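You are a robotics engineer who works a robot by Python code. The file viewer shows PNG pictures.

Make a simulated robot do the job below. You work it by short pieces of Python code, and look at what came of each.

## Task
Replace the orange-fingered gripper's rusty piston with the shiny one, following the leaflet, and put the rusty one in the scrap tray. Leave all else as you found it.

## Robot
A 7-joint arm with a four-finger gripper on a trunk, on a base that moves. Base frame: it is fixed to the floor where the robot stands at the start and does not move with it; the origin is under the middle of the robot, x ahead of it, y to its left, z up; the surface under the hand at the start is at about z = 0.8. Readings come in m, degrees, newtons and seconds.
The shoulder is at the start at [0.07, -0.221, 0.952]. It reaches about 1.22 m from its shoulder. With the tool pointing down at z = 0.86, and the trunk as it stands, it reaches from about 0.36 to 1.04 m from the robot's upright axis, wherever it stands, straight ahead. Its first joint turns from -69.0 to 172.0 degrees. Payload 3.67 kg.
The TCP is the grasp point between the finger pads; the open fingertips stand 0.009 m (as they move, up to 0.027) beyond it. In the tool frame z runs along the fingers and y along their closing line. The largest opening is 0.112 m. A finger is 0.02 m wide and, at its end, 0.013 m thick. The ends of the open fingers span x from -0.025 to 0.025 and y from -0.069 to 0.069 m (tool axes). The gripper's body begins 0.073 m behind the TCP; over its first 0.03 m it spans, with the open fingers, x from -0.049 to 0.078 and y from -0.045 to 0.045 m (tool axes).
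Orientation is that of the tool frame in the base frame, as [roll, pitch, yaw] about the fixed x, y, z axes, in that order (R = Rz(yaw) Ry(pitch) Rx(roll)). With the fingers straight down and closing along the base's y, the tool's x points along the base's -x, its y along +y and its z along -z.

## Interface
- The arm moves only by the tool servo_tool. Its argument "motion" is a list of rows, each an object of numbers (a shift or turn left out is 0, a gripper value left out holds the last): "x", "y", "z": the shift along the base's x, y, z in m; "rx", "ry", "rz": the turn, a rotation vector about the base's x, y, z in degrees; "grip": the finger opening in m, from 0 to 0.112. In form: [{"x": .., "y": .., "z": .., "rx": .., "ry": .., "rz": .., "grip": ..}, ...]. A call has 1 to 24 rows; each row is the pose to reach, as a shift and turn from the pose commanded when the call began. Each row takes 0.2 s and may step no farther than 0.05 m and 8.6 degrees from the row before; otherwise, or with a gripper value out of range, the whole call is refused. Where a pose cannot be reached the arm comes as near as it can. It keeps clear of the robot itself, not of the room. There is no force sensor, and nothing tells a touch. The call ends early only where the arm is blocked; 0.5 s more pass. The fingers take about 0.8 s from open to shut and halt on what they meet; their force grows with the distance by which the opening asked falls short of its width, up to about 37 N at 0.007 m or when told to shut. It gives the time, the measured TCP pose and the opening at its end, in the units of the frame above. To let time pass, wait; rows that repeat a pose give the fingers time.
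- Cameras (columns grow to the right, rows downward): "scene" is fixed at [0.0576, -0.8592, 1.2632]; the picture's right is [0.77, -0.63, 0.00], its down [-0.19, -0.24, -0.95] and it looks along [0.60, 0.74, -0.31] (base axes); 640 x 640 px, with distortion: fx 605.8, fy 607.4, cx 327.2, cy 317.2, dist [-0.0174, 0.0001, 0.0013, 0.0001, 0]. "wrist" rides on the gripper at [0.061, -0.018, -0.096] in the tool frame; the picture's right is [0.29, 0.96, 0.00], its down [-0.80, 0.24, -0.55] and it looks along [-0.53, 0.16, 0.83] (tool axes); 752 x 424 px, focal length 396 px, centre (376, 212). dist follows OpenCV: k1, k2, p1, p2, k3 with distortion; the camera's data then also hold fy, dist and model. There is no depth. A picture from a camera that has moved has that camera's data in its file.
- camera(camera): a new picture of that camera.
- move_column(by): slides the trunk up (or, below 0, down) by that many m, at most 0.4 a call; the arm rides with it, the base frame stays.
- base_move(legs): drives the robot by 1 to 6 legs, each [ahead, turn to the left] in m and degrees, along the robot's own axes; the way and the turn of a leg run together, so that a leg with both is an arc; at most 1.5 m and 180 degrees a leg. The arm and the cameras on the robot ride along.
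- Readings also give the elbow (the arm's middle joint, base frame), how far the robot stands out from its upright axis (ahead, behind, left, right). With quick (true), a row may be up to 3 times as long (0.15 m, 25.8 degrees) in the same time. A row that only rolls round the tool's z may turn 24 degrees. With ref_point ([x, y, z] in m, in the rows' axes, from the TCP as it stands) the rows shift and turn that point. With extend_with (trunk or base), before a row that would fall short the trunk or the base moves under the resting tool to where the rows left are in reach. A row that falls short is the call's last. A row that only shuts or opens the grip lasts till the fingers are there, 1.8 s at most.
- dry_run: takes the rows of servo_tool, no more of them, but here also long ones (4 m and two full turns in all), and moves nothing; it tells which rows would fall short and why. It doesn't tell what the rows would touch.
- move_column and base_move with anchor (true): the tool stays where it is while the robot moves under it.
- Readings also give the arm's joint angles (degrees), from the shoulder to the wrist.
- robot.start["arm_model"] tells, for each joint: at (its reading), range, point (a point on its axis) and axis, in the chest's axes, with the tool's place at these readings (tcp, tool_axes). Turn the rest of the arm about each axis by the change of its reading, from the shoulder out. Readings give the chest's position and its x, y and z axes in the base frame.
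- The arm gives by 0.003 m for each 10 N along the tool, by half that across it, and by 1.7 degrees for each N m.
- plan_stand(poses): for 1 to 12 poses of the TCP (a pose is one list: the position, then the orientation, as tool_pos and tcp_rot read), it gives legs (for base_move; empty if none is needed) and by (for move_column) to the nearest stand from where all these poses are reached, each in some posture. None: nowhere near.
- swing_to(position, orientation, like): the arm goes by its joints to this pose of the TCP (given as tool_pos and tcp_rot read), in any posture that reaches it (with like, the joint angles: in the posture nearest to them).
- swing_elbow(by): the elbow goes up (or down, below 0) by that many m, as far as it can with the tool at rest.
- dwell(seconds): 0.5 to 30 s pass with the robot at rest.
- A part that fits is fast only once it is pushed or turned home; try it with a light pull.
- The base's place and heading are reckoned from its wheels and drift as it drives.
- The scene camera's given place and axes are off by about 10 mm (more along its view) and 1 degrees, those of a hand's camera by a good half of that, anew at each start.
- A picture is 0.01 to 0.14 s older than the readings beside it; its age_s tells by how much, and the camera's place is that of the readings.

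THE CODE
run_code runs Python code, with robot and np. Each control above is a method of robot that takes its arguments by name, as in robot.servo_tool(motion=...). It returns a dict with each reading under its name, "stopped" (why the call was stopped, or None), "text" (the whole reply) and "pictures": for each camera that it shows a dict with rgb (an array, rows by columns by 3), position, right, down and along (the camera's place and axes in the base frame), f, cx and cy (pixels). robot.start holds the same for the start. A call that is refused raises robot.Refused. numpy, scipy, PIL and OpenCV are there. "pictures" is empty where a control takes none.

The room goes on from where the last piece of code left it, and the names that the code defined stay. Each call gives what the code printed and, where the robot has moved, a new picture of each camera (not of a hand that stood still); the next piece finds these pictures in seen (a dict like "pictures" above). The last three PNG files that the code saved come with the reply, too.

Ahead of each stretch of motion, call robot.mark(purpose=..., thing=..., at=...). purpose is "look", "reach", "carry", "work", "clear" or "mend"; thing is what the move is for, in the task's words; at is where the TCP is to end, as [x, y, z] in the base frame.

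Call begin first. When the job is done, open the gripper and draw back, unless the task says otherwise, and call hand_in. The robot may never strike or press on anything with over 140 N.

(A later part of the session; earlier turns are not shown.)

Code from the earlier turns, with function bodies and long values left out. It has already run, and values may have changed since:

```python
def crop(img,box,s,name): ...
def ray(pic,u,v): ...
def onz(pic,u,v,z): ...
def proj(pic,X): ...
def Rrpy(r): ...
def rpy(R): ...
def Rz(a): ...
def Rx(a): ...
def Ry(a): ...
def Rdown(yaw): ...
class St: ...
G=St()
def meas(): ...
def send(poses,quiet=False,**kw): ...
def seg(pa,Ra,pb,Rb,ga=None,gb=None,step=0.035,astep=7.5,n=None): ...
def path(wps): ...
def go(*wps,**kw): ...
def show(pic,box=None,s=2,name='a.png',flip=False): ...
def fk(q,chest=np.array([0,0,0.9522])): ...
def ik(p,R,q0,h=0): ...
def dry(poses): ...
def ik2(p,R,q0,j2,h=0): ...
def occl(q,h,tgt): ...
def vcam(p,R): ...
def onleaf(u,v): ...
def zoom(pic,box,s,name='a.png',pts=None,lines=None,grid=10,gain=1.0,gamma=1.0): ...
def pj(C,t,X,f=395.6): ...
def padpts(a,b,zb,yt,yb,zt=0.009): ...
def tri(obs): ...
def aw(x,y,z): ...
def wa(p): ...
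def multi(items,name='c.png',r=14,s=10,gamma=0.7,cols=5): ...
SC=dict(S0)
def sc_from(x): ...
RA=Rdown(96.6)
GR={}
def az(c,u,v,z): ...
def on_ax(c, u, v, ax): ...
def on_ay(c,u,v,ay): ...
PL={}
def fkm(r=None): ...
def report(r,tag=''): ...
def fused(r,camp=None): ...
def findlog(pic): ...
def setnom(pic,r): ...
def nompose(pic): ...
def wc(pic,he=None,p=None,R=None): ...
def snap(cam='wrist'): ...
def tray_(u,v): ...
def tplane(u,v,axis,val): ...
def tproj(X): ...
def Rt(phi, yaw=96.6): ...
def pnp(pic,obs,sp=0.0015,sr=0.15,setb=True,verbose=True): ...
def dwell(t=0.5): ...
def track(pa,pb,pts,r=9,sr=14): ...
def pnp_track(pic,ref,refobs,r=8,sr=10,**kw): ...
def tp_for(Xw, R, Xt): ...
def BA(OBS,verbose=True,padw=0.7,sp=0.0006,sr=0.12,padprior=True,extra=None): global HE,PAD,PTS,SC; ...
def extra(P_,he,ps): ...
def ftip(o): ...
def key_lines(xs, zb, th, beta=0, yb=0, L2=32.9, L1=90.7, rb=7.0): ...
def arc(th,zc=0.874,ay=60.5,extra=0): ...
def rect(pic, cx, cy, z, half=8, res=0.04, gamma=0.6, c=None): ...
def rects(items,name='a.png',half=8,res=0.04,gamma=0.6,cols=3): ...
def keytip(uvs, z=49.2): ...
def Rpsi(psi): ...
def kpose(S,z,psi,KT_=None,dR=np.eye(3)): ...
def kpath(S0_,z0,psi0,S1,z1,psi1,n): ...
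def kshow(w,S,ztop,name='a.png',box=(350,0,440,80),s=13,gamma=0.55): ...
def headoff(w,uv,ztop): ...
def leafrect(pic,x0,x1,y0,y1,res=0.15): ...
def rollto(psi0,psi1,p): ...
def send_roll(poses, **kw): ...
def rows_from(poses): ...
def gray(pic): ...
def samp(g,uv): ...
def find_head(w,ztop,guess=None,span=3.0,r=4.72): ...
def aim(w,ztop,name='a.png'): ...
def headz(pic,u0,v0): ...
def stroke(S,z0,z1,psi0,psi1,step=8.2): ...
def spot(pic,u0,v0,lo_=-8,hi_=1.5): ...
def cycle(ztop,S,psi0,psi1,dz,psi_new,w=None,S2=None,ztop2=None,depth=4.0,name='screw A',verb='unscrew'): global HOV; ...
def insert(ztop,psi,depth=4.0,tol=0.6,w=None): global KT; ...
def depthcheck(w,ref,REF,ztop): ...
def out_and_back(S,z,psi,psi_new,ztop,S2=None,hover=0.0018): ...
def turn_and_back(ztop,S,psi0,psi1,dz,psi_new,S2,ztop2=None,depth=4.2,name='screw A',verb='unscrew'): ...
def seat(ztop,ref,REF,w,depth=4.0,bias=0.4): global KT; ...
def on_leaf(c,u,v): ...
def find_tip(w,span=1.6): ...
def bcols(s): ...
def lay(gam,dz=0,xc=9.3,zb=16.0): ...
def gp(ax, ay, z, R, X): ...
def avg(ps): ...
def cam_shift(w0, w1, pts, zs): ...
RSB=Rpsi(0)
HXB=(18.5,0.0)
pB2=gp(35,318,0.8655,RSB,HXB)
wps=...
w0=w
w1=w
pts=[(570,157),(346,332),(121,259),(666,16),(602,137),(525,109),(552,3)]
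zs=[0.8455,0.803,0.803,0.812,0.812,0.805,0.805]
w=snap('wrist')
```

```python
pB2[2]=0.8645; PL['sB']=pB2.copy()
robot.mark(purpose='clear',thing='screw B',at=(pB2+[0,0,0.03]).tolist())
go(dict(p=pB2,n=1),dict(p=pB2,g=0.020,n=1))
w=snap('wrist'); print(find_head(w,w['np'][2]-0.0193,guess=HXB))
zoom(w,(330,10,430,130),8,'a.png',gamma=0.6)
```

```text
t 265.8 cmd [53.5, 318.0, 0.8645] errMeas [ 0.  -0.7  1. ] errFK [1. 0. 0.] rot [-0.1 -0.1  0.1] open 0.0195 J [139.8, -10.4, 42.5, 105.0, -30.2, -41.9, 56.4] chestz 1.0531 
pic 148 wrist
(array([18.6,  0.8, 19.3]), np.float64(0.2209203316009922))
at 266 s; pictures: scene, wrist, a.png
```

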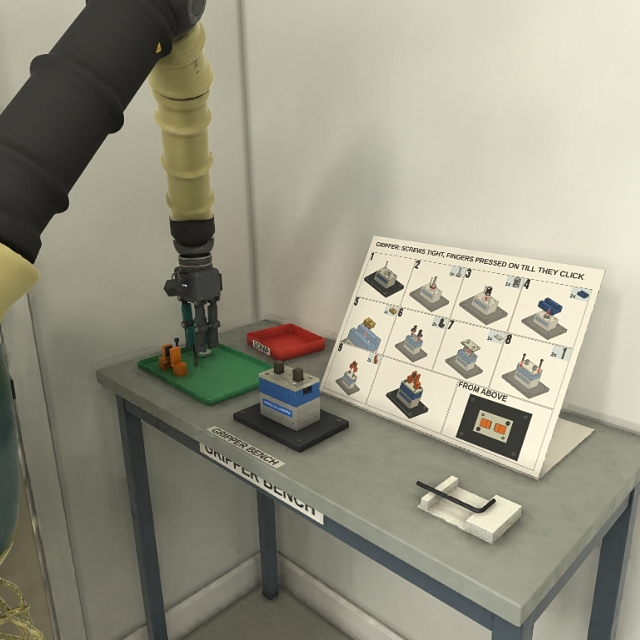

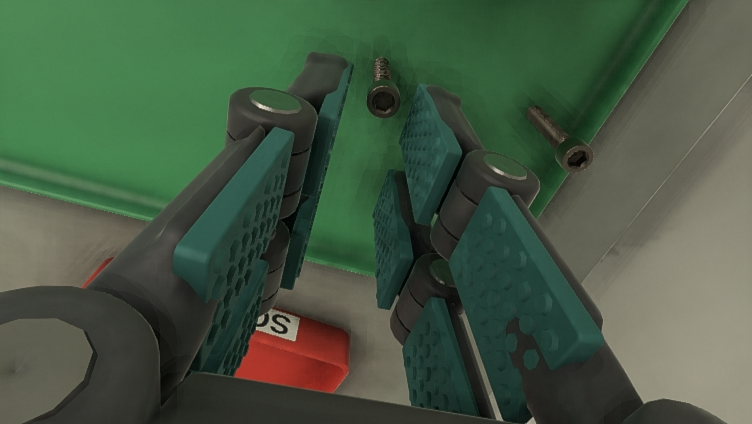

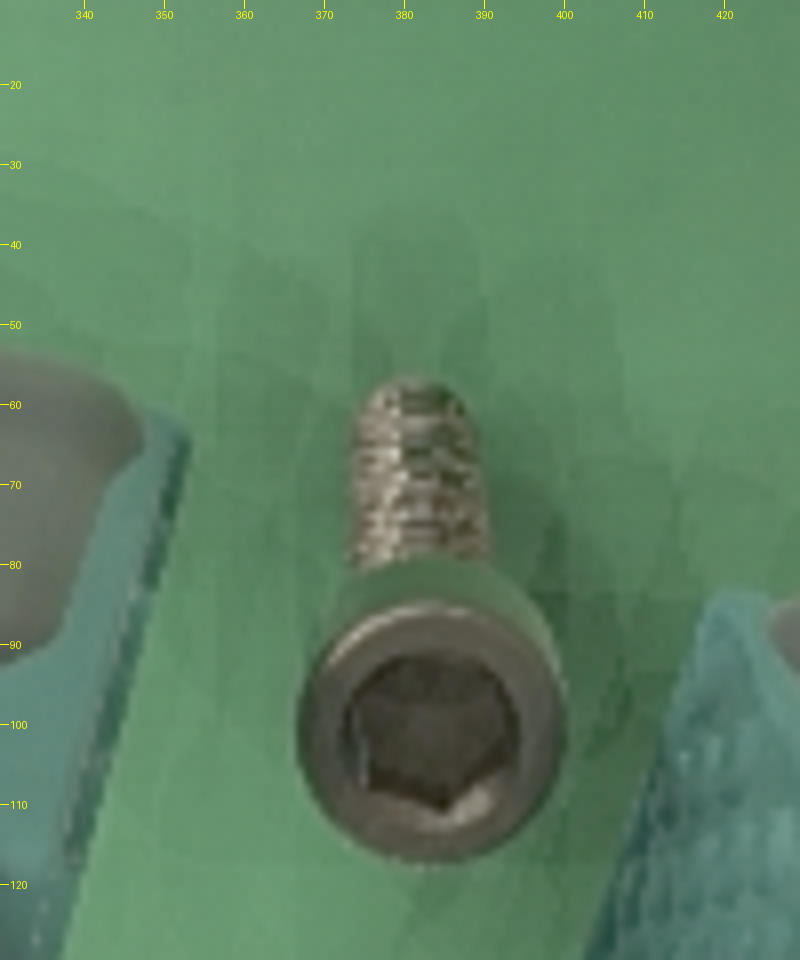

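```python
go(dict(p=pB2+[0,0,0.018],step=0.009),quiet=True)
pC=aw(0,0,0.9056)
robot.mark(purpose='reach',thing='cover',at=pC.tolist())
wps=[dict(p=pB2+[0,0,0.042],n=1),dict(p=aw(8,50,0.955),R=Rpsi(80),g=0.068,astep=8.3,step=0.04),dict(p=aw(0,0,0.942),R=RA,step=0.027),dict(p=aw(0,0,0.928),step=0.007)]
print(dry(path(wps))['text'])
go(*wps)
w=snap('wrist'); s=snap('scene')
print(PTS.keys())
c=wc(w)
def boxl(c,x0,x1,y0,y1,z): return proj(c,[aw(x0,y0,z),aw(x1,y0,z),aw(x1,y1,z),aw(x0,y1,z),aw(x0,y0,z)])
zoom(w,(150,0,650,330),3,'a.png',lines=[boxl(c,-26,26,-43,43,0.884)],grid=20)
```

```text
every row is in reach
every row is in reach
 t 270.2 cmd [0.0, 0.0, 0.928] errMeas [-0.2 -0.4 -2.5] errFK [-0.6  0.2 -1.2] rot [-0.1  0.1 -0.1] open 0.0673 J [139.8, 35.7, 43.8, 125.9, -61.8, -60.7, -30.3] chestz 1.0531 
pic 149 wrist
pic 150 scene
dict_keys(['screwA', 'screwB', 'dowelL', 'covFL', 'covBL', 'covBR', 'boltBL', 'boltFL', 'boltBR', 'plBL', 'plFL', 'plBR', 'leafc', 'leafi', 'lab1', 'lab2', 'pistop', 'pisdisc', 'scrapFF', 'scrapNB', 'dowelR', 'covFR', 'boltFR', 'h_thinNB', 'h_thinFB', 'h_thinNF', 'h_thinFF', 'h_bigB', 'h_bigF', 'h_bigF2', 'h_floorB', 'h_floorF', 'k5', 'ktip', 'kend', 'lf_screw', 'lf_dowel', 'lf_corner'])
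at 270 s; pictures: scene, wrist, a.png
```

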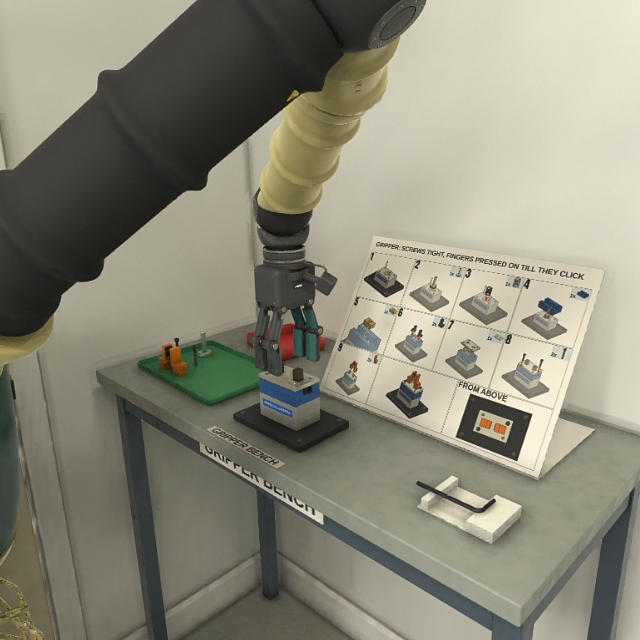

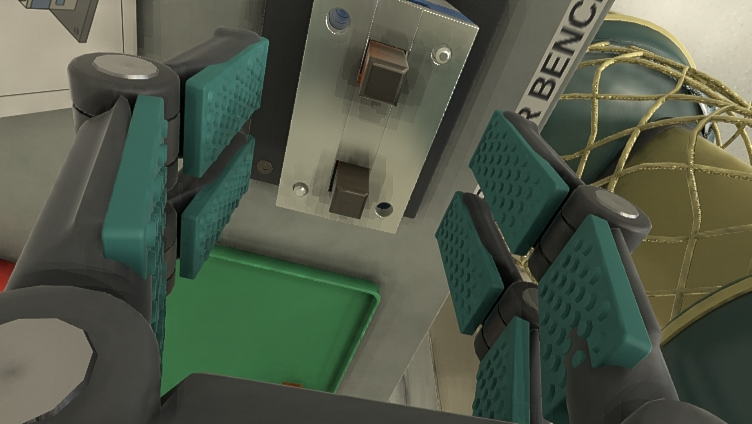

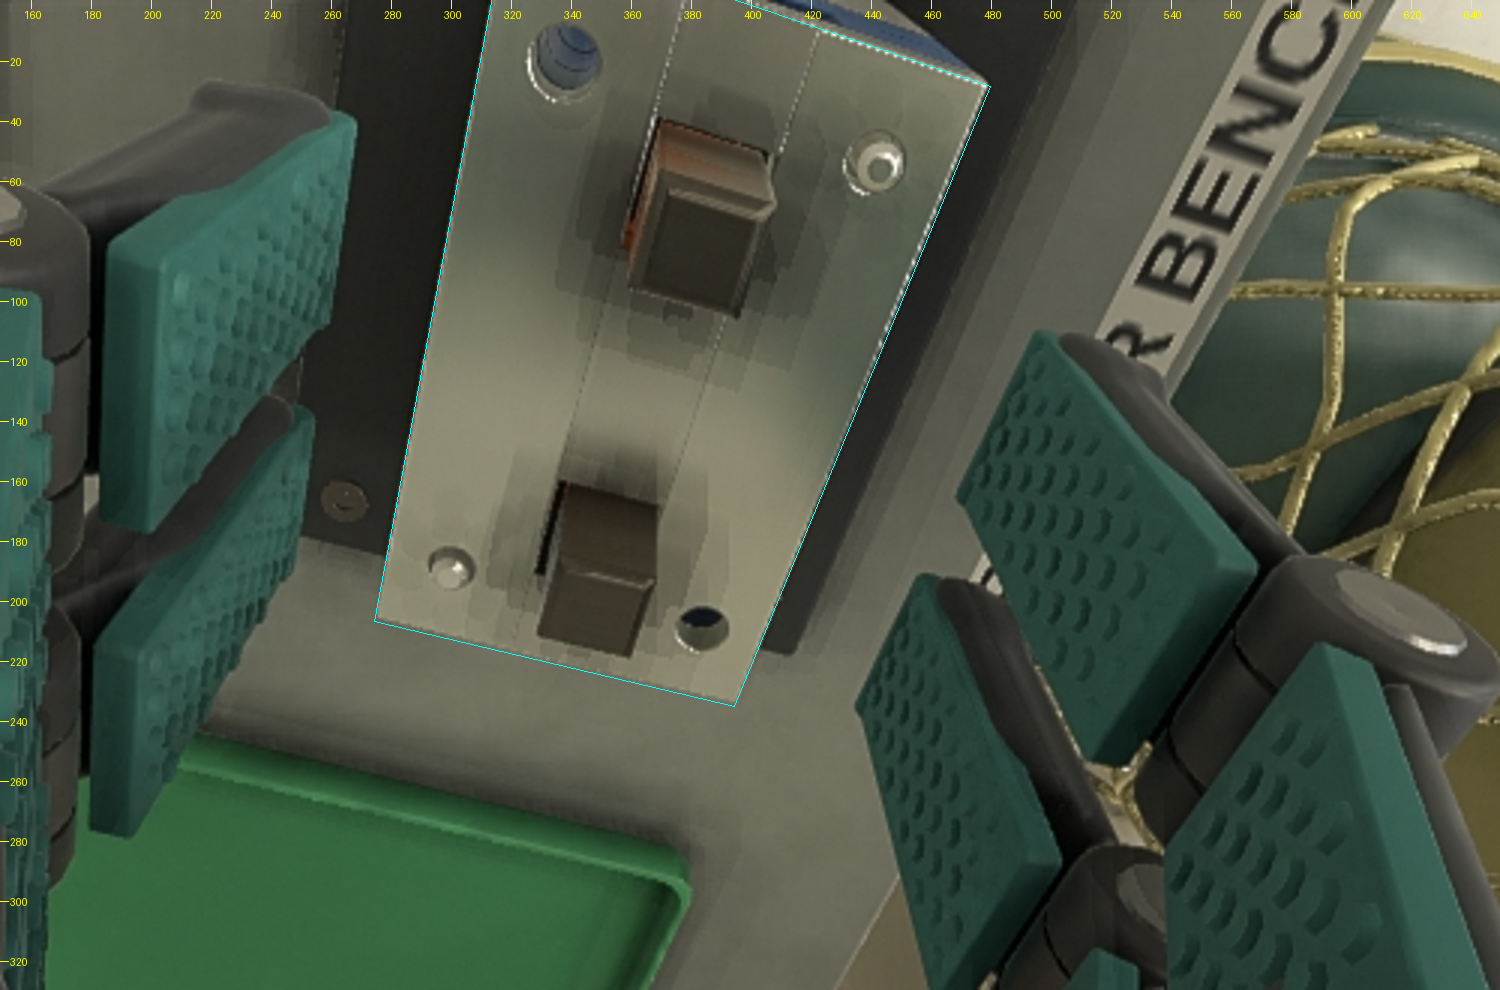

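```python
o=G.last['opening']*1000/2
for uv in [(268,40),(259,107),(254,139),(246,195),(203,86),(199,176)]: print(uv,tplane(*uv,1,-o/1000).round(1))
for uv in [(495,110),(468,165),(456,191),(434,234),(555,188),(512,253)]: print(uv,tplane(*uv,1,o/1000).round(1))
print(ftip(2*o))
for k in ['covFL','covBL','covBR','covFR','dowelL','dowelR']: print(k,wa(PTS[k]))
zoom(s,(240,330,340,420),10,'b.png',gamma=0.8,grid=5,lines=[proj(SC,[aw(-26,43,z),aw(-26,-43,z),aw(26,-43,z)]) for z in (0.884,0.879,0.853)])
zoom(s,(280,365,330,415),20,'c.png',gamma=0.8,grid=5)
```

```text
(268, 40) [ 26.4 -33.6  18. ]
(259, 107) [  7.3 -33.6  18.4]
(254, 139) [ -2.7 -33.6  17.6]
(246, 195) [-23.2 -33.6  17.1]
(203, 86) [ 29.  -33.6 -30.5]
(199, 176) [ 11.6 -33.6 -29.9]
(495, 110) [25.5 33.6 21.3]
(468, 165) [ 6.1 33.7 21.5]
(456, 191) [-3.9 33.6 21. ]
(434, 234) [-23.9  33.6  22. ]
(555, 188) [ 26.2  33.6 -25.3]
(512, 253) [  8.1  33.6 -25. ]
26.379802937980024
covFL [-26.0582  42.6922   0.8842]
covBL [26.0273 43.2651  0.8836]
covBR [ 26.1348 -43.0103   0.8844]
covFR [-25.776  -43.2627   0.8846]
dowelL [17.6575 32.2115  0.8858]
dowelR [-17.3048 -31.9705   0.8863]
at 270 s; pictures: b.png, c.png
```

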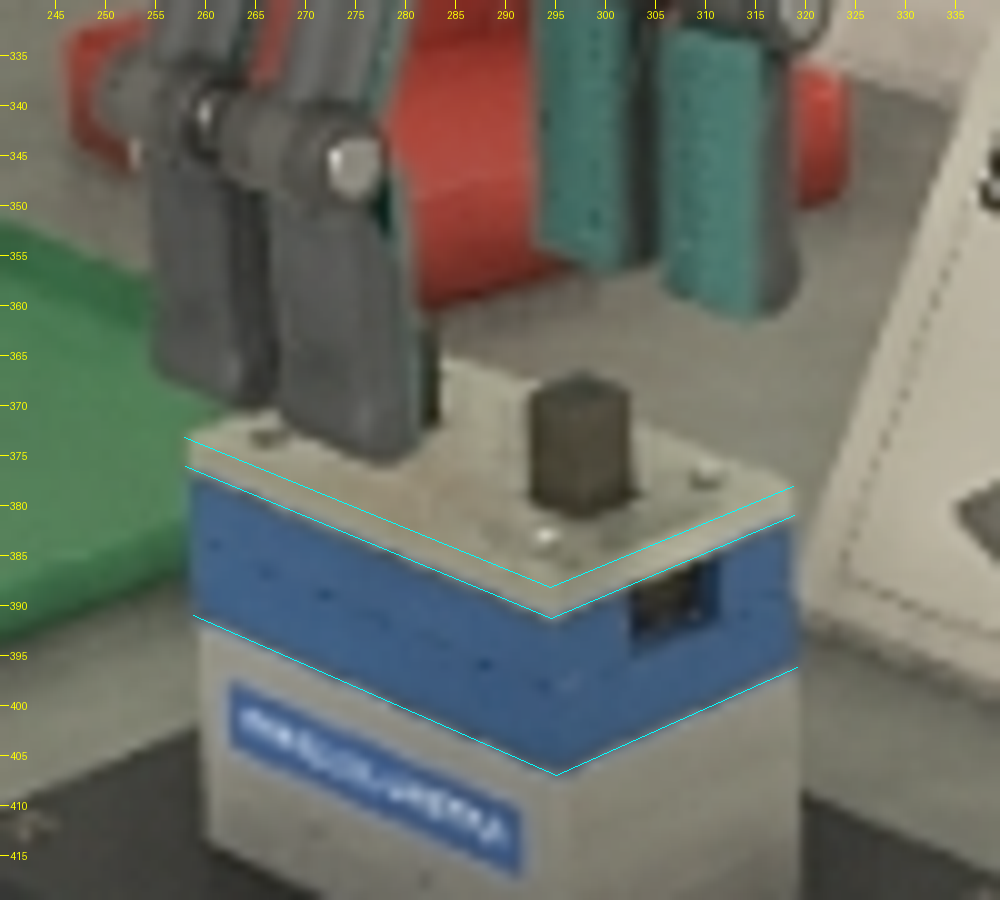

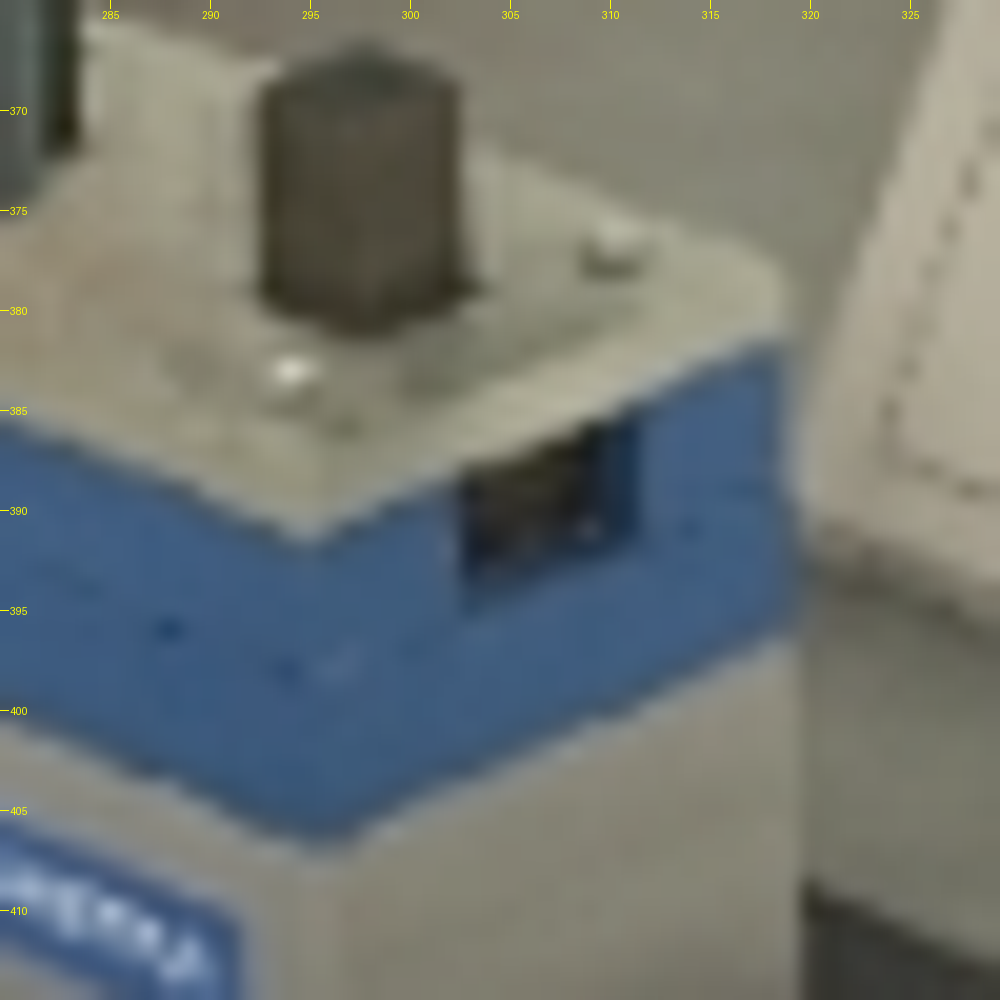

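```python
ref149=G.pics[149]
OB149=[('covFL',(394.3,234.5)),('covBL',(274.3,206.3)),('covFR',(479,28.3)),('dowelL',(299.3,190.5)),('dowelR',(443,56)),('boltBL',(263.8,166.3)),('plFL',(413.5,217))]
pnp(ref149,OB149)
go(dict(p=aw(0,0,0.911),step=0.01),dict(p=aw(0,0,0.9058),step=0.003))
w=snap('wrist'); pnp_track(w,ref149,OB149); c=wc(w)
zoom(w,(150,0,650,330),3,'a.png',lines=[boxl(c,-26,26,-43,43,0.884)],grid=20)
s=snap('scene'); zoom(s,(240,340,340,420),10,'b.png',gamma=0.8,grid=5)
```

```text
pnp [-0.3524 -0.1931  0.9268] vs cmd [-0.35 -0.19 -1.18] rot vs cmd [0.14 0.12 0.04] res [ 0.3 -0.7  0.5 -0.9  0.7 -0.7 -0.4  0.8 -1.1  0.6 -0.2  0.3 -0.2  0.9]
 t 271.2 cmd [0.0, 0.0, 0.9058] errMeas [-1.5 -0.3 -0.3] errFK [-0.3  1.   0.5] rot [-0.1 -0.1 -0. ] open 0.0673 J [138.6, 34.9, 42.6, 126.4, -63.7, -58.5, -29.2] chestz 1.0531 
pic 151 wrist
match [0.98 0.98 0.96 0.84 0.74 0.47 0.79]
pnp [-1.0739  0.2196  0.9055] vs cmd [-1.07  0.22 -0.26] rot vs cmd [ 0.08 -0.12 -0.14] res [ 0.5 -0.4  0.5 -0.7  0.1 -0.1 -0.4  1.5 -3.1  0.5]
pic 152 scene
at 271 s; pictures: scene, wrist, a.png, b.png
```

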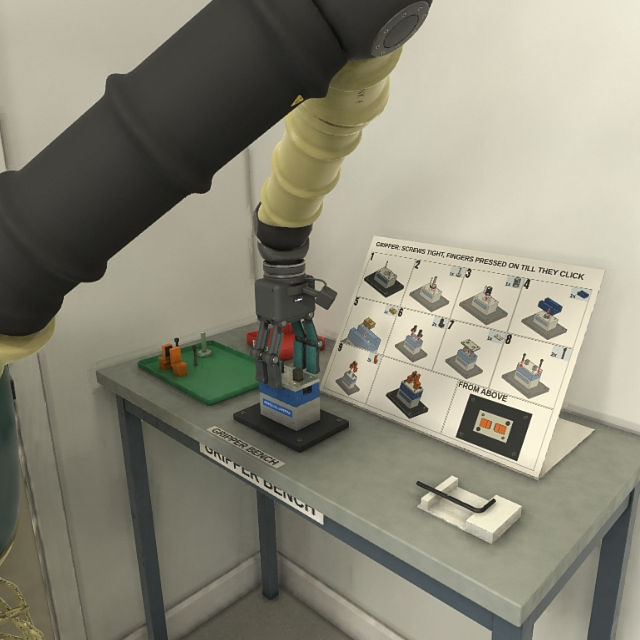

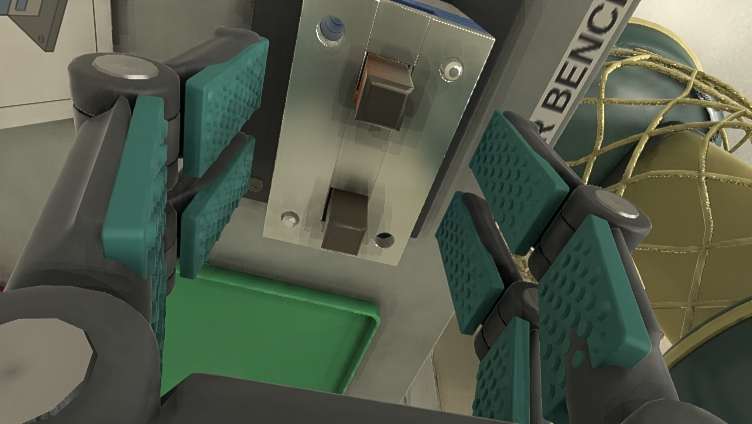

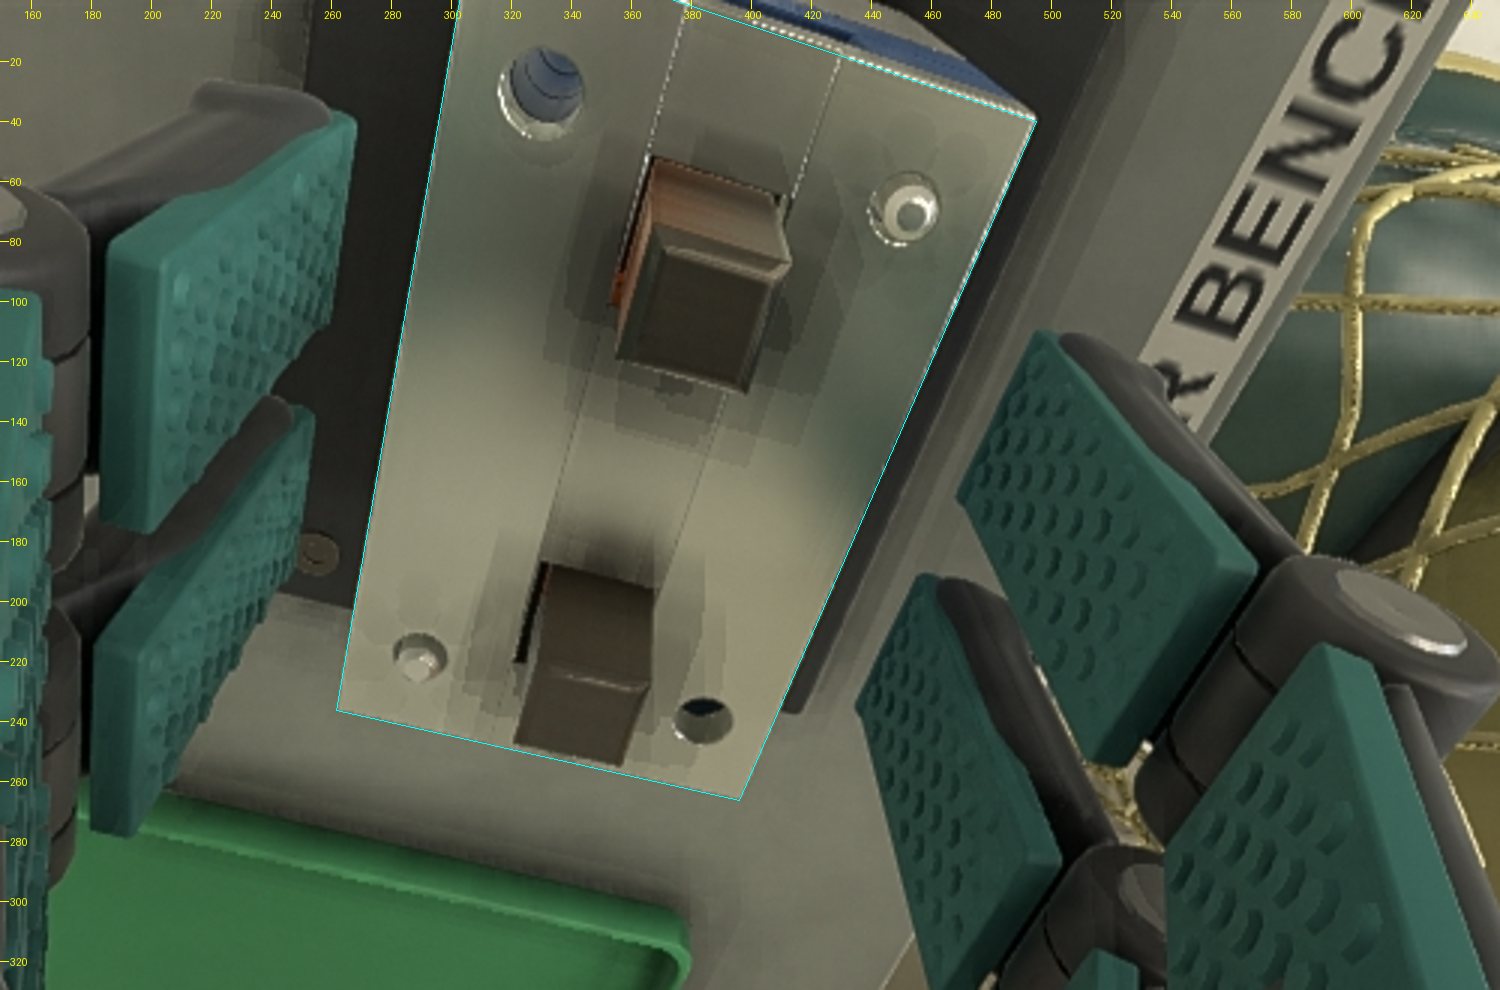

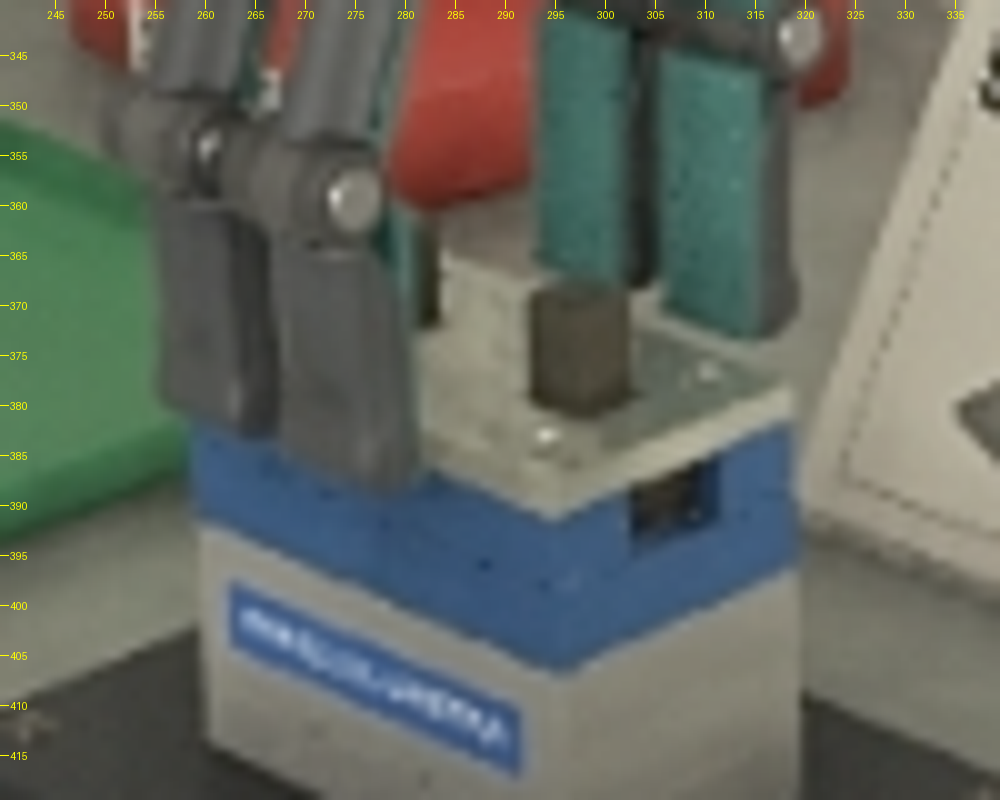

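```python
pC=aw(0.4,0,0.9056); GR['cov']=pC.copy()
go(dict(p=pC,n=1),dict(p=pC,g=0.045,n=1))
w1=snap('wrist'); pnp_track(w1,ref149,OB149)
robot.mark(purpose='carry',thing='cover',at=aw(70,235,0.832).tolist())
go(dict(p=pC+[0,0,0.005],step=0.0025))
w=snap('wrist'); c=wc(w)
zoom(w,(150,0,650,330),3,'a.png',grid=20)
s=snap('scene'); zoom(s,(240,340,340,420),10,'b.png',gamma=0.8,grid=5)
```

```text
t 271.9 cmd [0.4, -0.0, 0.9056] errMeas [ 0.3 -1.1  0.6] errFK [-0.1 -0.1  0.6] rot [-0.   0.  -0.1] open 0.052 J [138.6, 35.0, 42.5, 126.3, -63.6, -58.5, -29.4] chestz 1.0531 
pic 153 wrist
match [0.98 0.95 0.97 0.86 0.77 0.35 0.44]
pnp [-0.1001 -0.6254  0.9056] vs cmd [-0.5  -0.63  0.04] rot vs cmd [-0.12  0.06  0.04] res [ 0.7 -0.6  0.1 -0.8  0.9 -0.4 -0.5  1.  -1.7  0.7]
 t 272.6 cmd [0.4, -0.0, 0.9106] errMeas [-0.1 -1.3  0.3] errFK [-0.5  0.4  0.4] rot [ 0.  -0.1 -0.1] open 0.052 J [139.0, 35.1, 42.7, 126.3, -63.2, -58.8, -29.6] chestz 1.0531 
pic 154 wrist
pic 155 scene
at 273 s; pictures: scene, wrist, a.png, b.png
```

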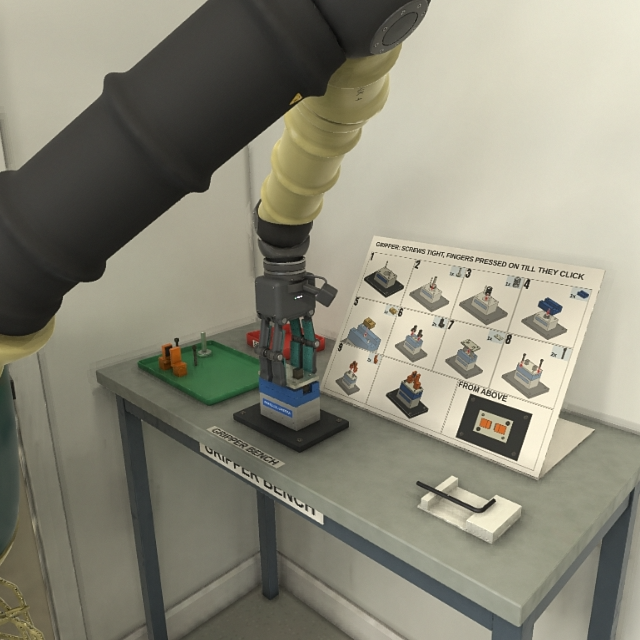

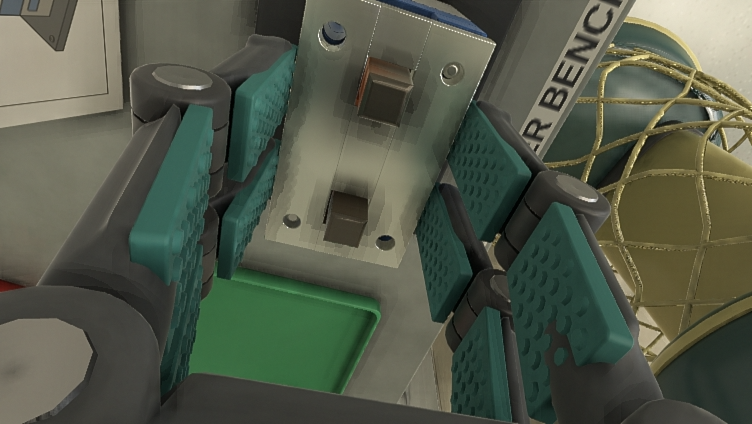

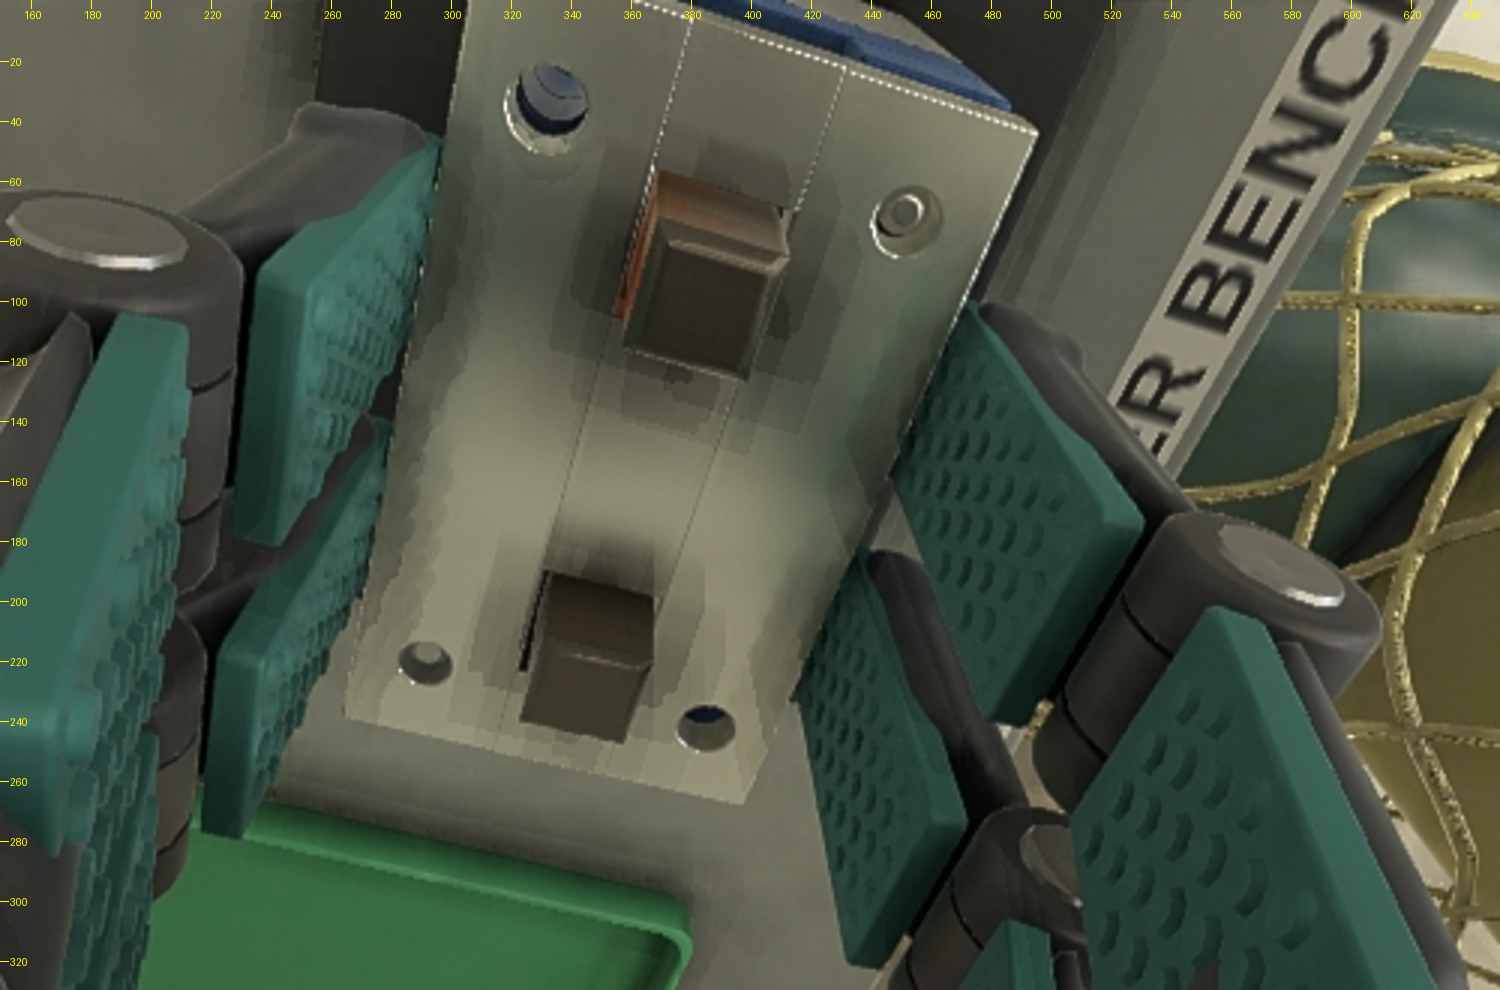

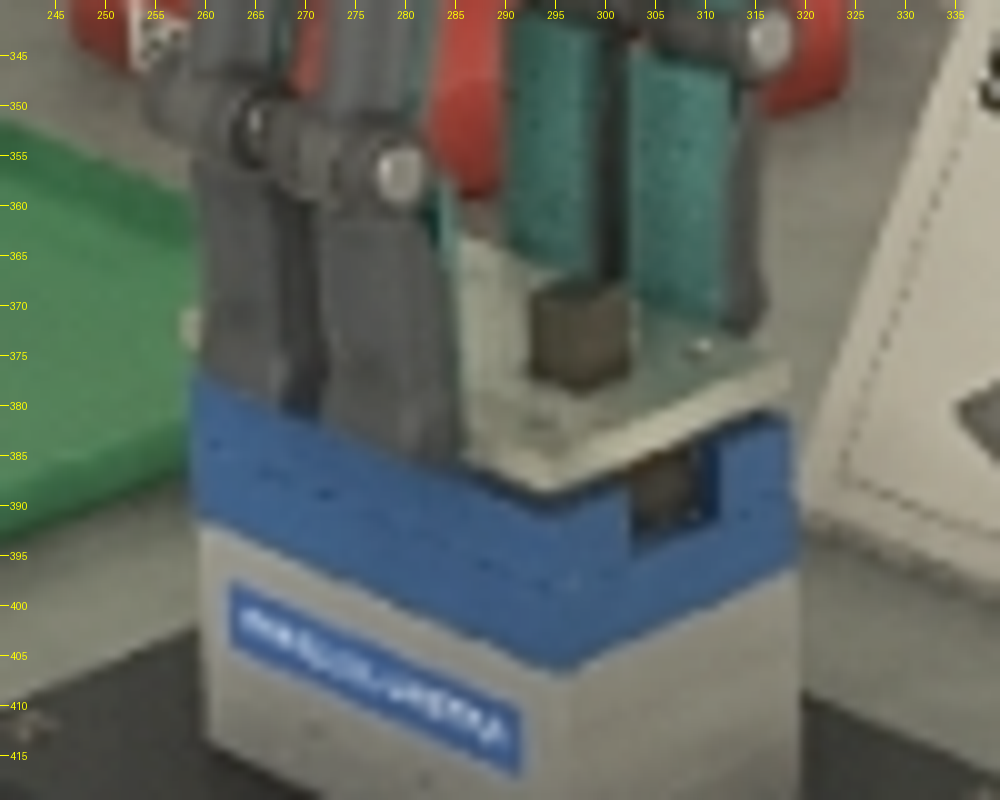

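```python
go(dict(p=pC+[0,0,0.030],step=0.005))
w=snap('wrist'); c=wc(w)
zoom(w,(150,0,650,330),3,'a.png',grid=20)
s=snap('scene'); zoom(s,(240,340,340,420),10,'b.png',gamma=0.8,grid=5)
```

```text
t 273.9 cmd [0.4, -0.0, 0.9356] errMeas [ 0.5 -0.8 -0.4] errFK [-0.1  0.5 -0.5] rot [-0.   0.1  0. ] open 0.052 J [140.4, 35.8, 44.1, 125.6, -61.0, -61.3, -30.9] chestz 1.0525 
pic 156 wrist
pic 157 scene
at 274 s; pictures: scene, wrist, a.png, b.png
```

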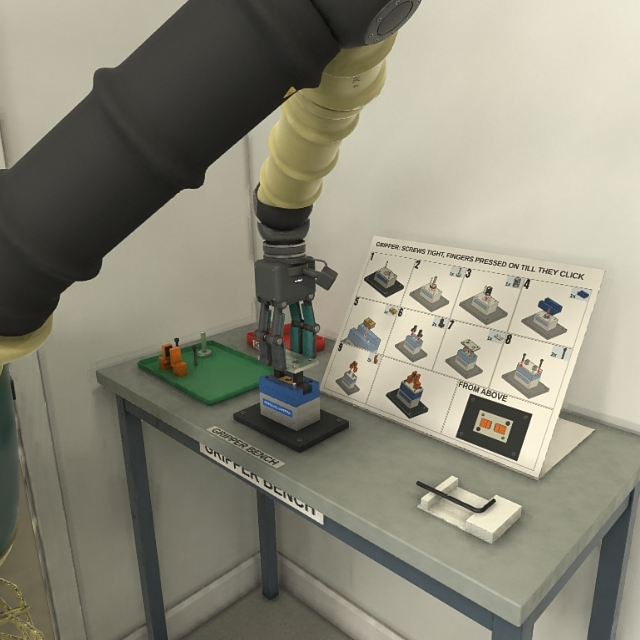

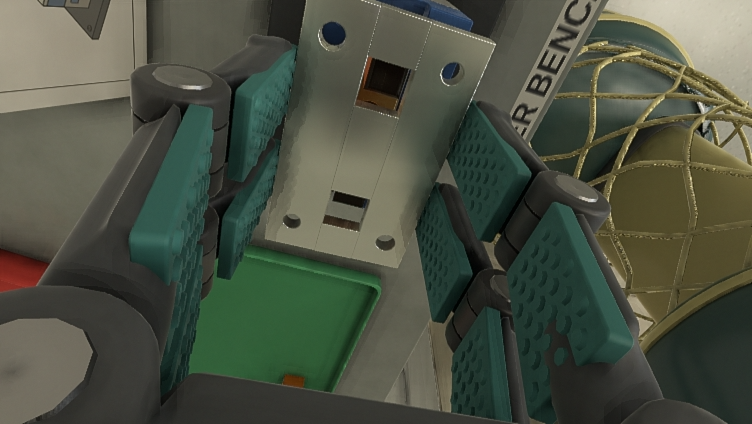

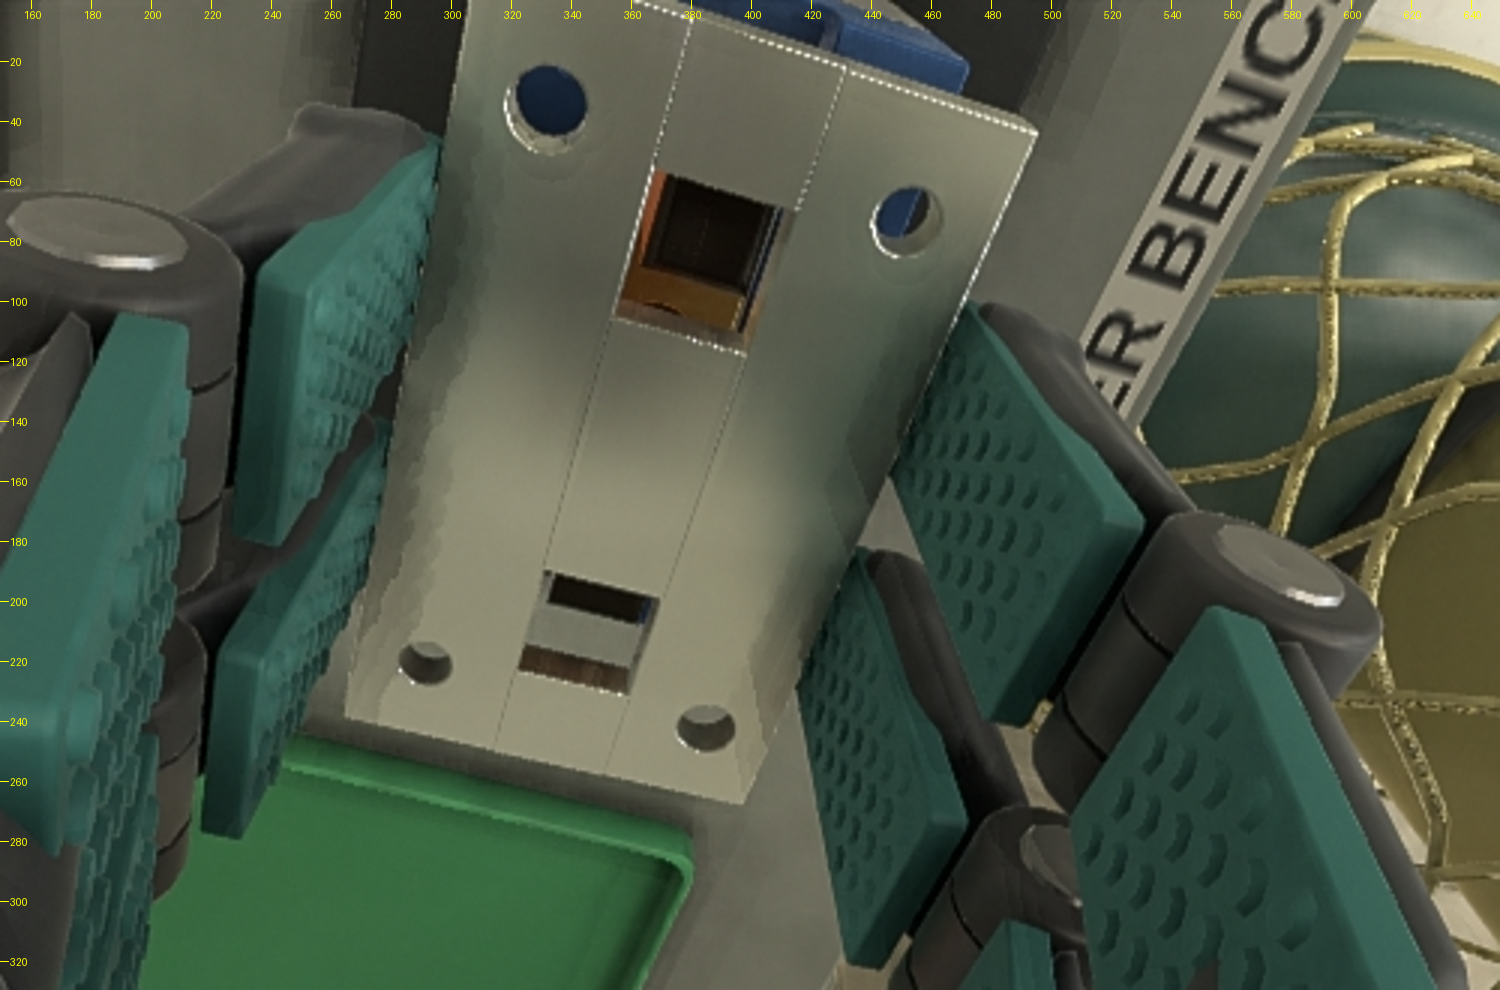

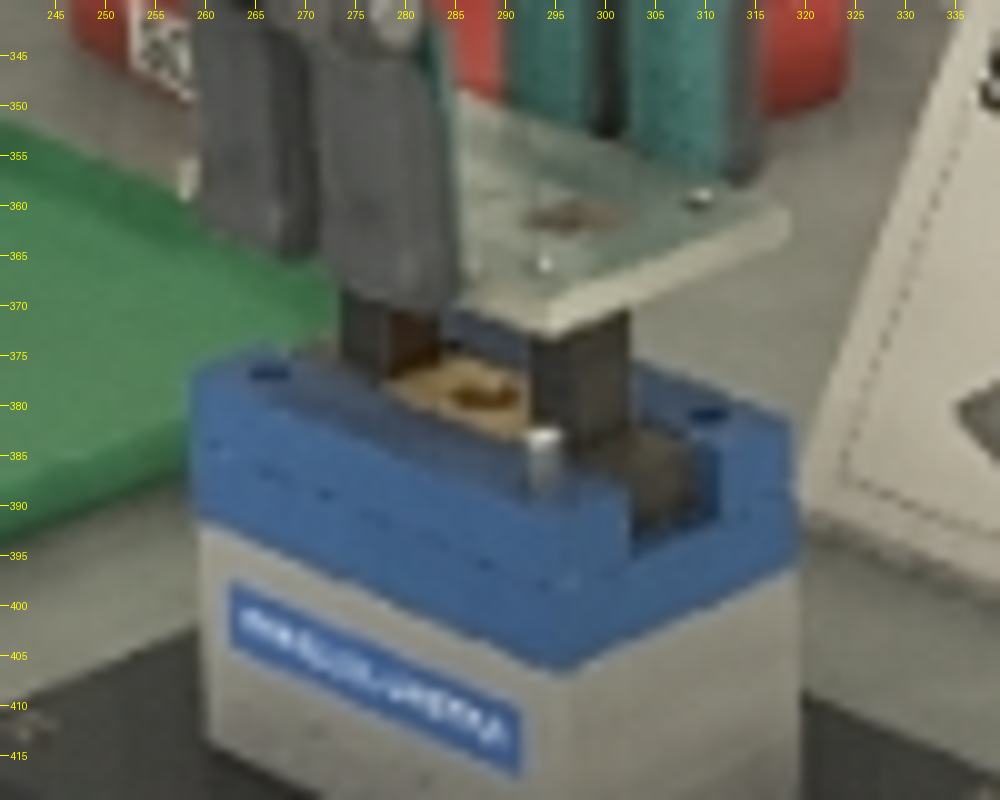

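```python
pC2=aw(75,215,0.8315)
robot.mark(purpose='carry',thing='cover',at=pC2.tolist())
wps=[dict(p=aw(6,20,0.941),n=1),dict(p=aw(32,100,0.935),step=0.04),dict(p=aw(68,195,0.88),step=0.04),dict(p=aw(75,215,0.85),step=0.02),dict(p=pC2+[0,0,0.007],step=0.008),dict(p=pC2+[0,0,0.003],n=1)]
print(dry(path(wps))['text'])
go(*wps)
w0=snap('wrist')
go(dict(p=pC2,step=0.0015))
w=snap('wrist')
show(w,None,2,'a.png')
```

```text
every row is in reach
every row is in reach
 t 276.6 cmd [75.0, 215.0, 0.8345] errMeas [ 0.6  0.3 -0.4] errFK [-0.3  0.8  0.6] rot [ 0.   0.1 -0.1] open 0.052 J [125.9, 9.2, 50.2, 109.5, -59.7, -52.1, -19.8] chestz 1.0522 
pic 158 wrist
 t 277.4 cmd [75.0, 215.0, 0.8315] errMeas [-0.2 -1.3  0.4] errFK [-0.9  0.2  0.7] rot [-0.1  0.1  0. ] open 0.052 J [125.8, 9.1, 50.0, 109.6, -59.9, -51.9, -19.8] chestz 1.0522 
pic 159 wrist
at 277 s; pictures: scene, wrist, a.png
```

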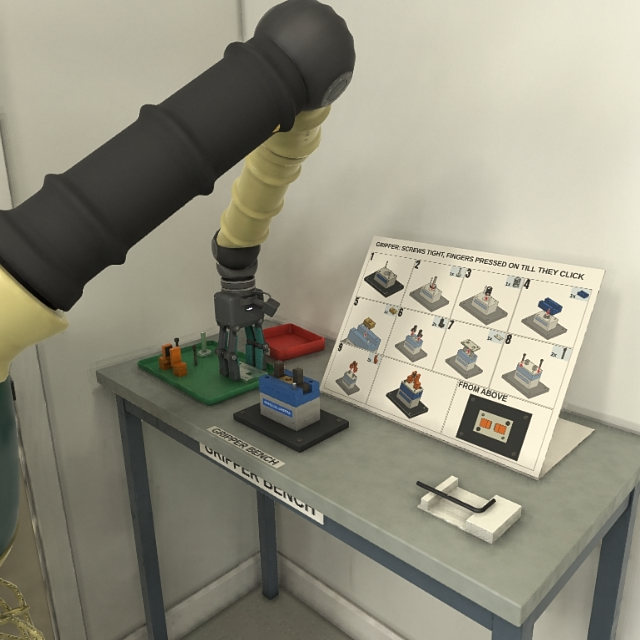

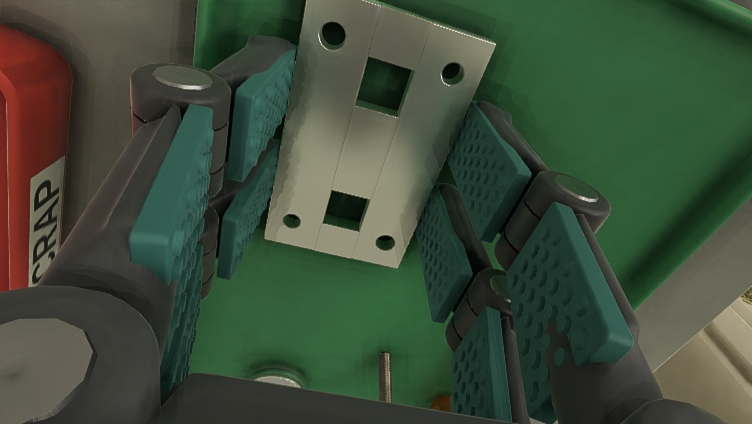

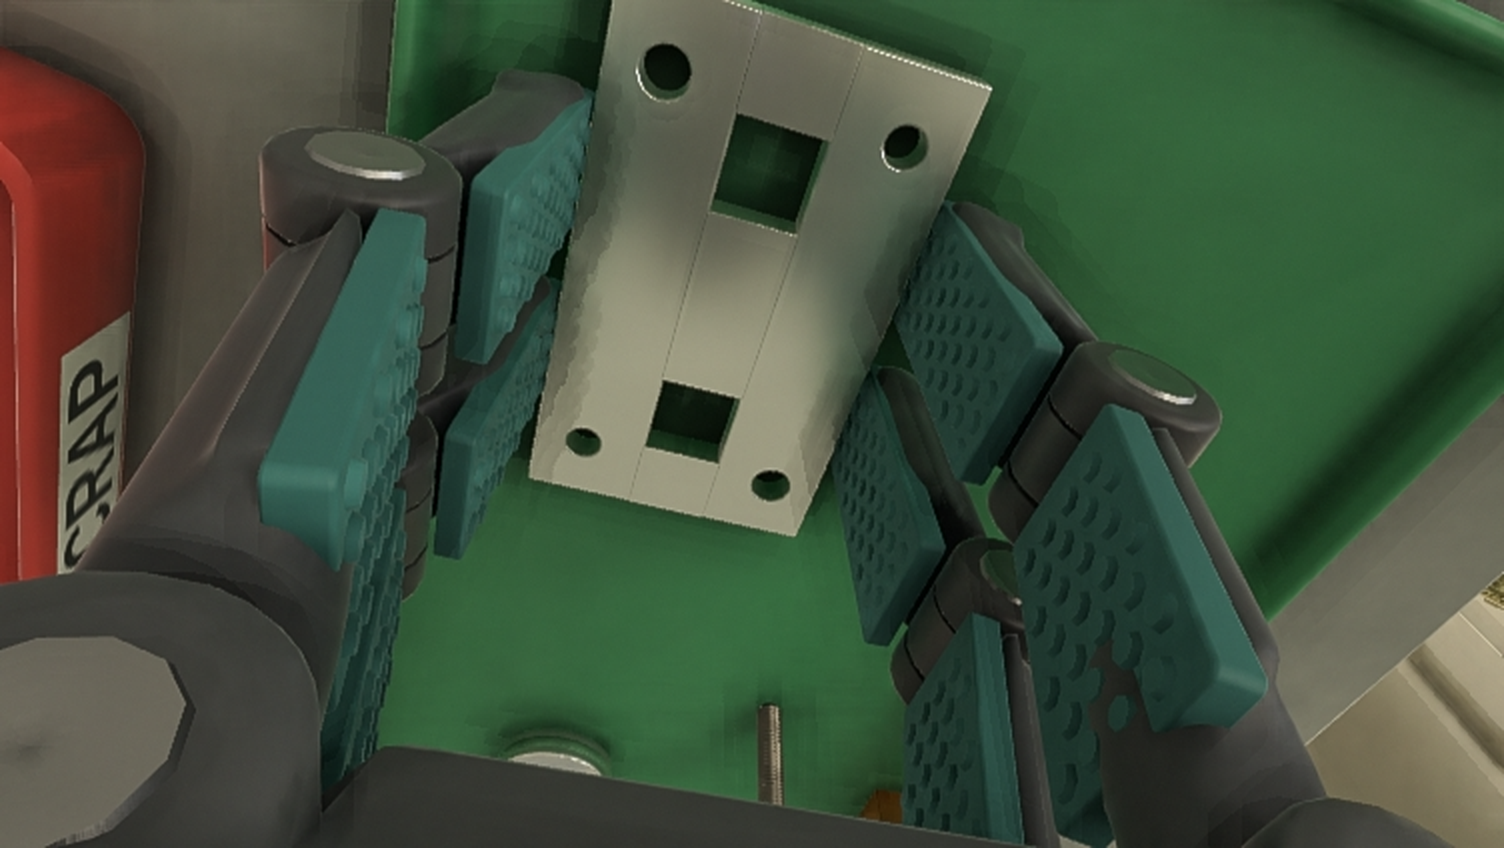

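```python
w0=w
pts=[(45,200),(45,262),(63,160),(384,355),(300,378),(640,305),(745,12)]
zs=[0.815,0.815,0.806,0.805,0.812,0.812,0.812]
pC2[2]=0.8297
go(dict(p=pC2,n=1))
w=snap('wrist'); print(cam_shift(w0,w,pts[:5],zs[:5]))
print(track(w0,w,pts,8,8)-np.c_[pts,np.zeros(7)])
print(track(w0,w,[(332,35),(452,73),(292,221),(385,243)],8,4)-np.c_[[(332,35),(452,73),(292,221),(385,243)],np.zeros(4)])
```

```text
t 277.8 cmd [75.0, 215.0, 0.8297] errMeas [-0.1 -1.3  2.2] errFK [0.1 0.2 2.9] rot [-0.1  0.  -0. ] open 0.052 J [125.8, 9.1, 50.0, 109.5, -59.9, -51.9, -19.8] chestz 1.0524 
pic 160 wrist
(array([-0.0284, -0.2401,  0.1165]), np.float64(0.2567351821485216), np.int64(5))
[[-0.1436  0.5964  0.9646]
 [ 0.3748  0.4421  0.9529]
 [ 0.4697  0.4761  0.9643]
 [ 0.1158  0.0534  0.9603]
 [-0.0588 -0.0864  0.9824]
 [ 0.1965  0.195   0.9947]
 [-0.7969 -0.0075  0.9885]]
[[-0.0174 -0.0462  0.9948]
 [ 0.063   0.012   0.9981]
 [ 0.0182  0.0027  0.9996]
 [-0.012   0.0595  0.9998]]
at 278 s; pictures: scene, wrist
```

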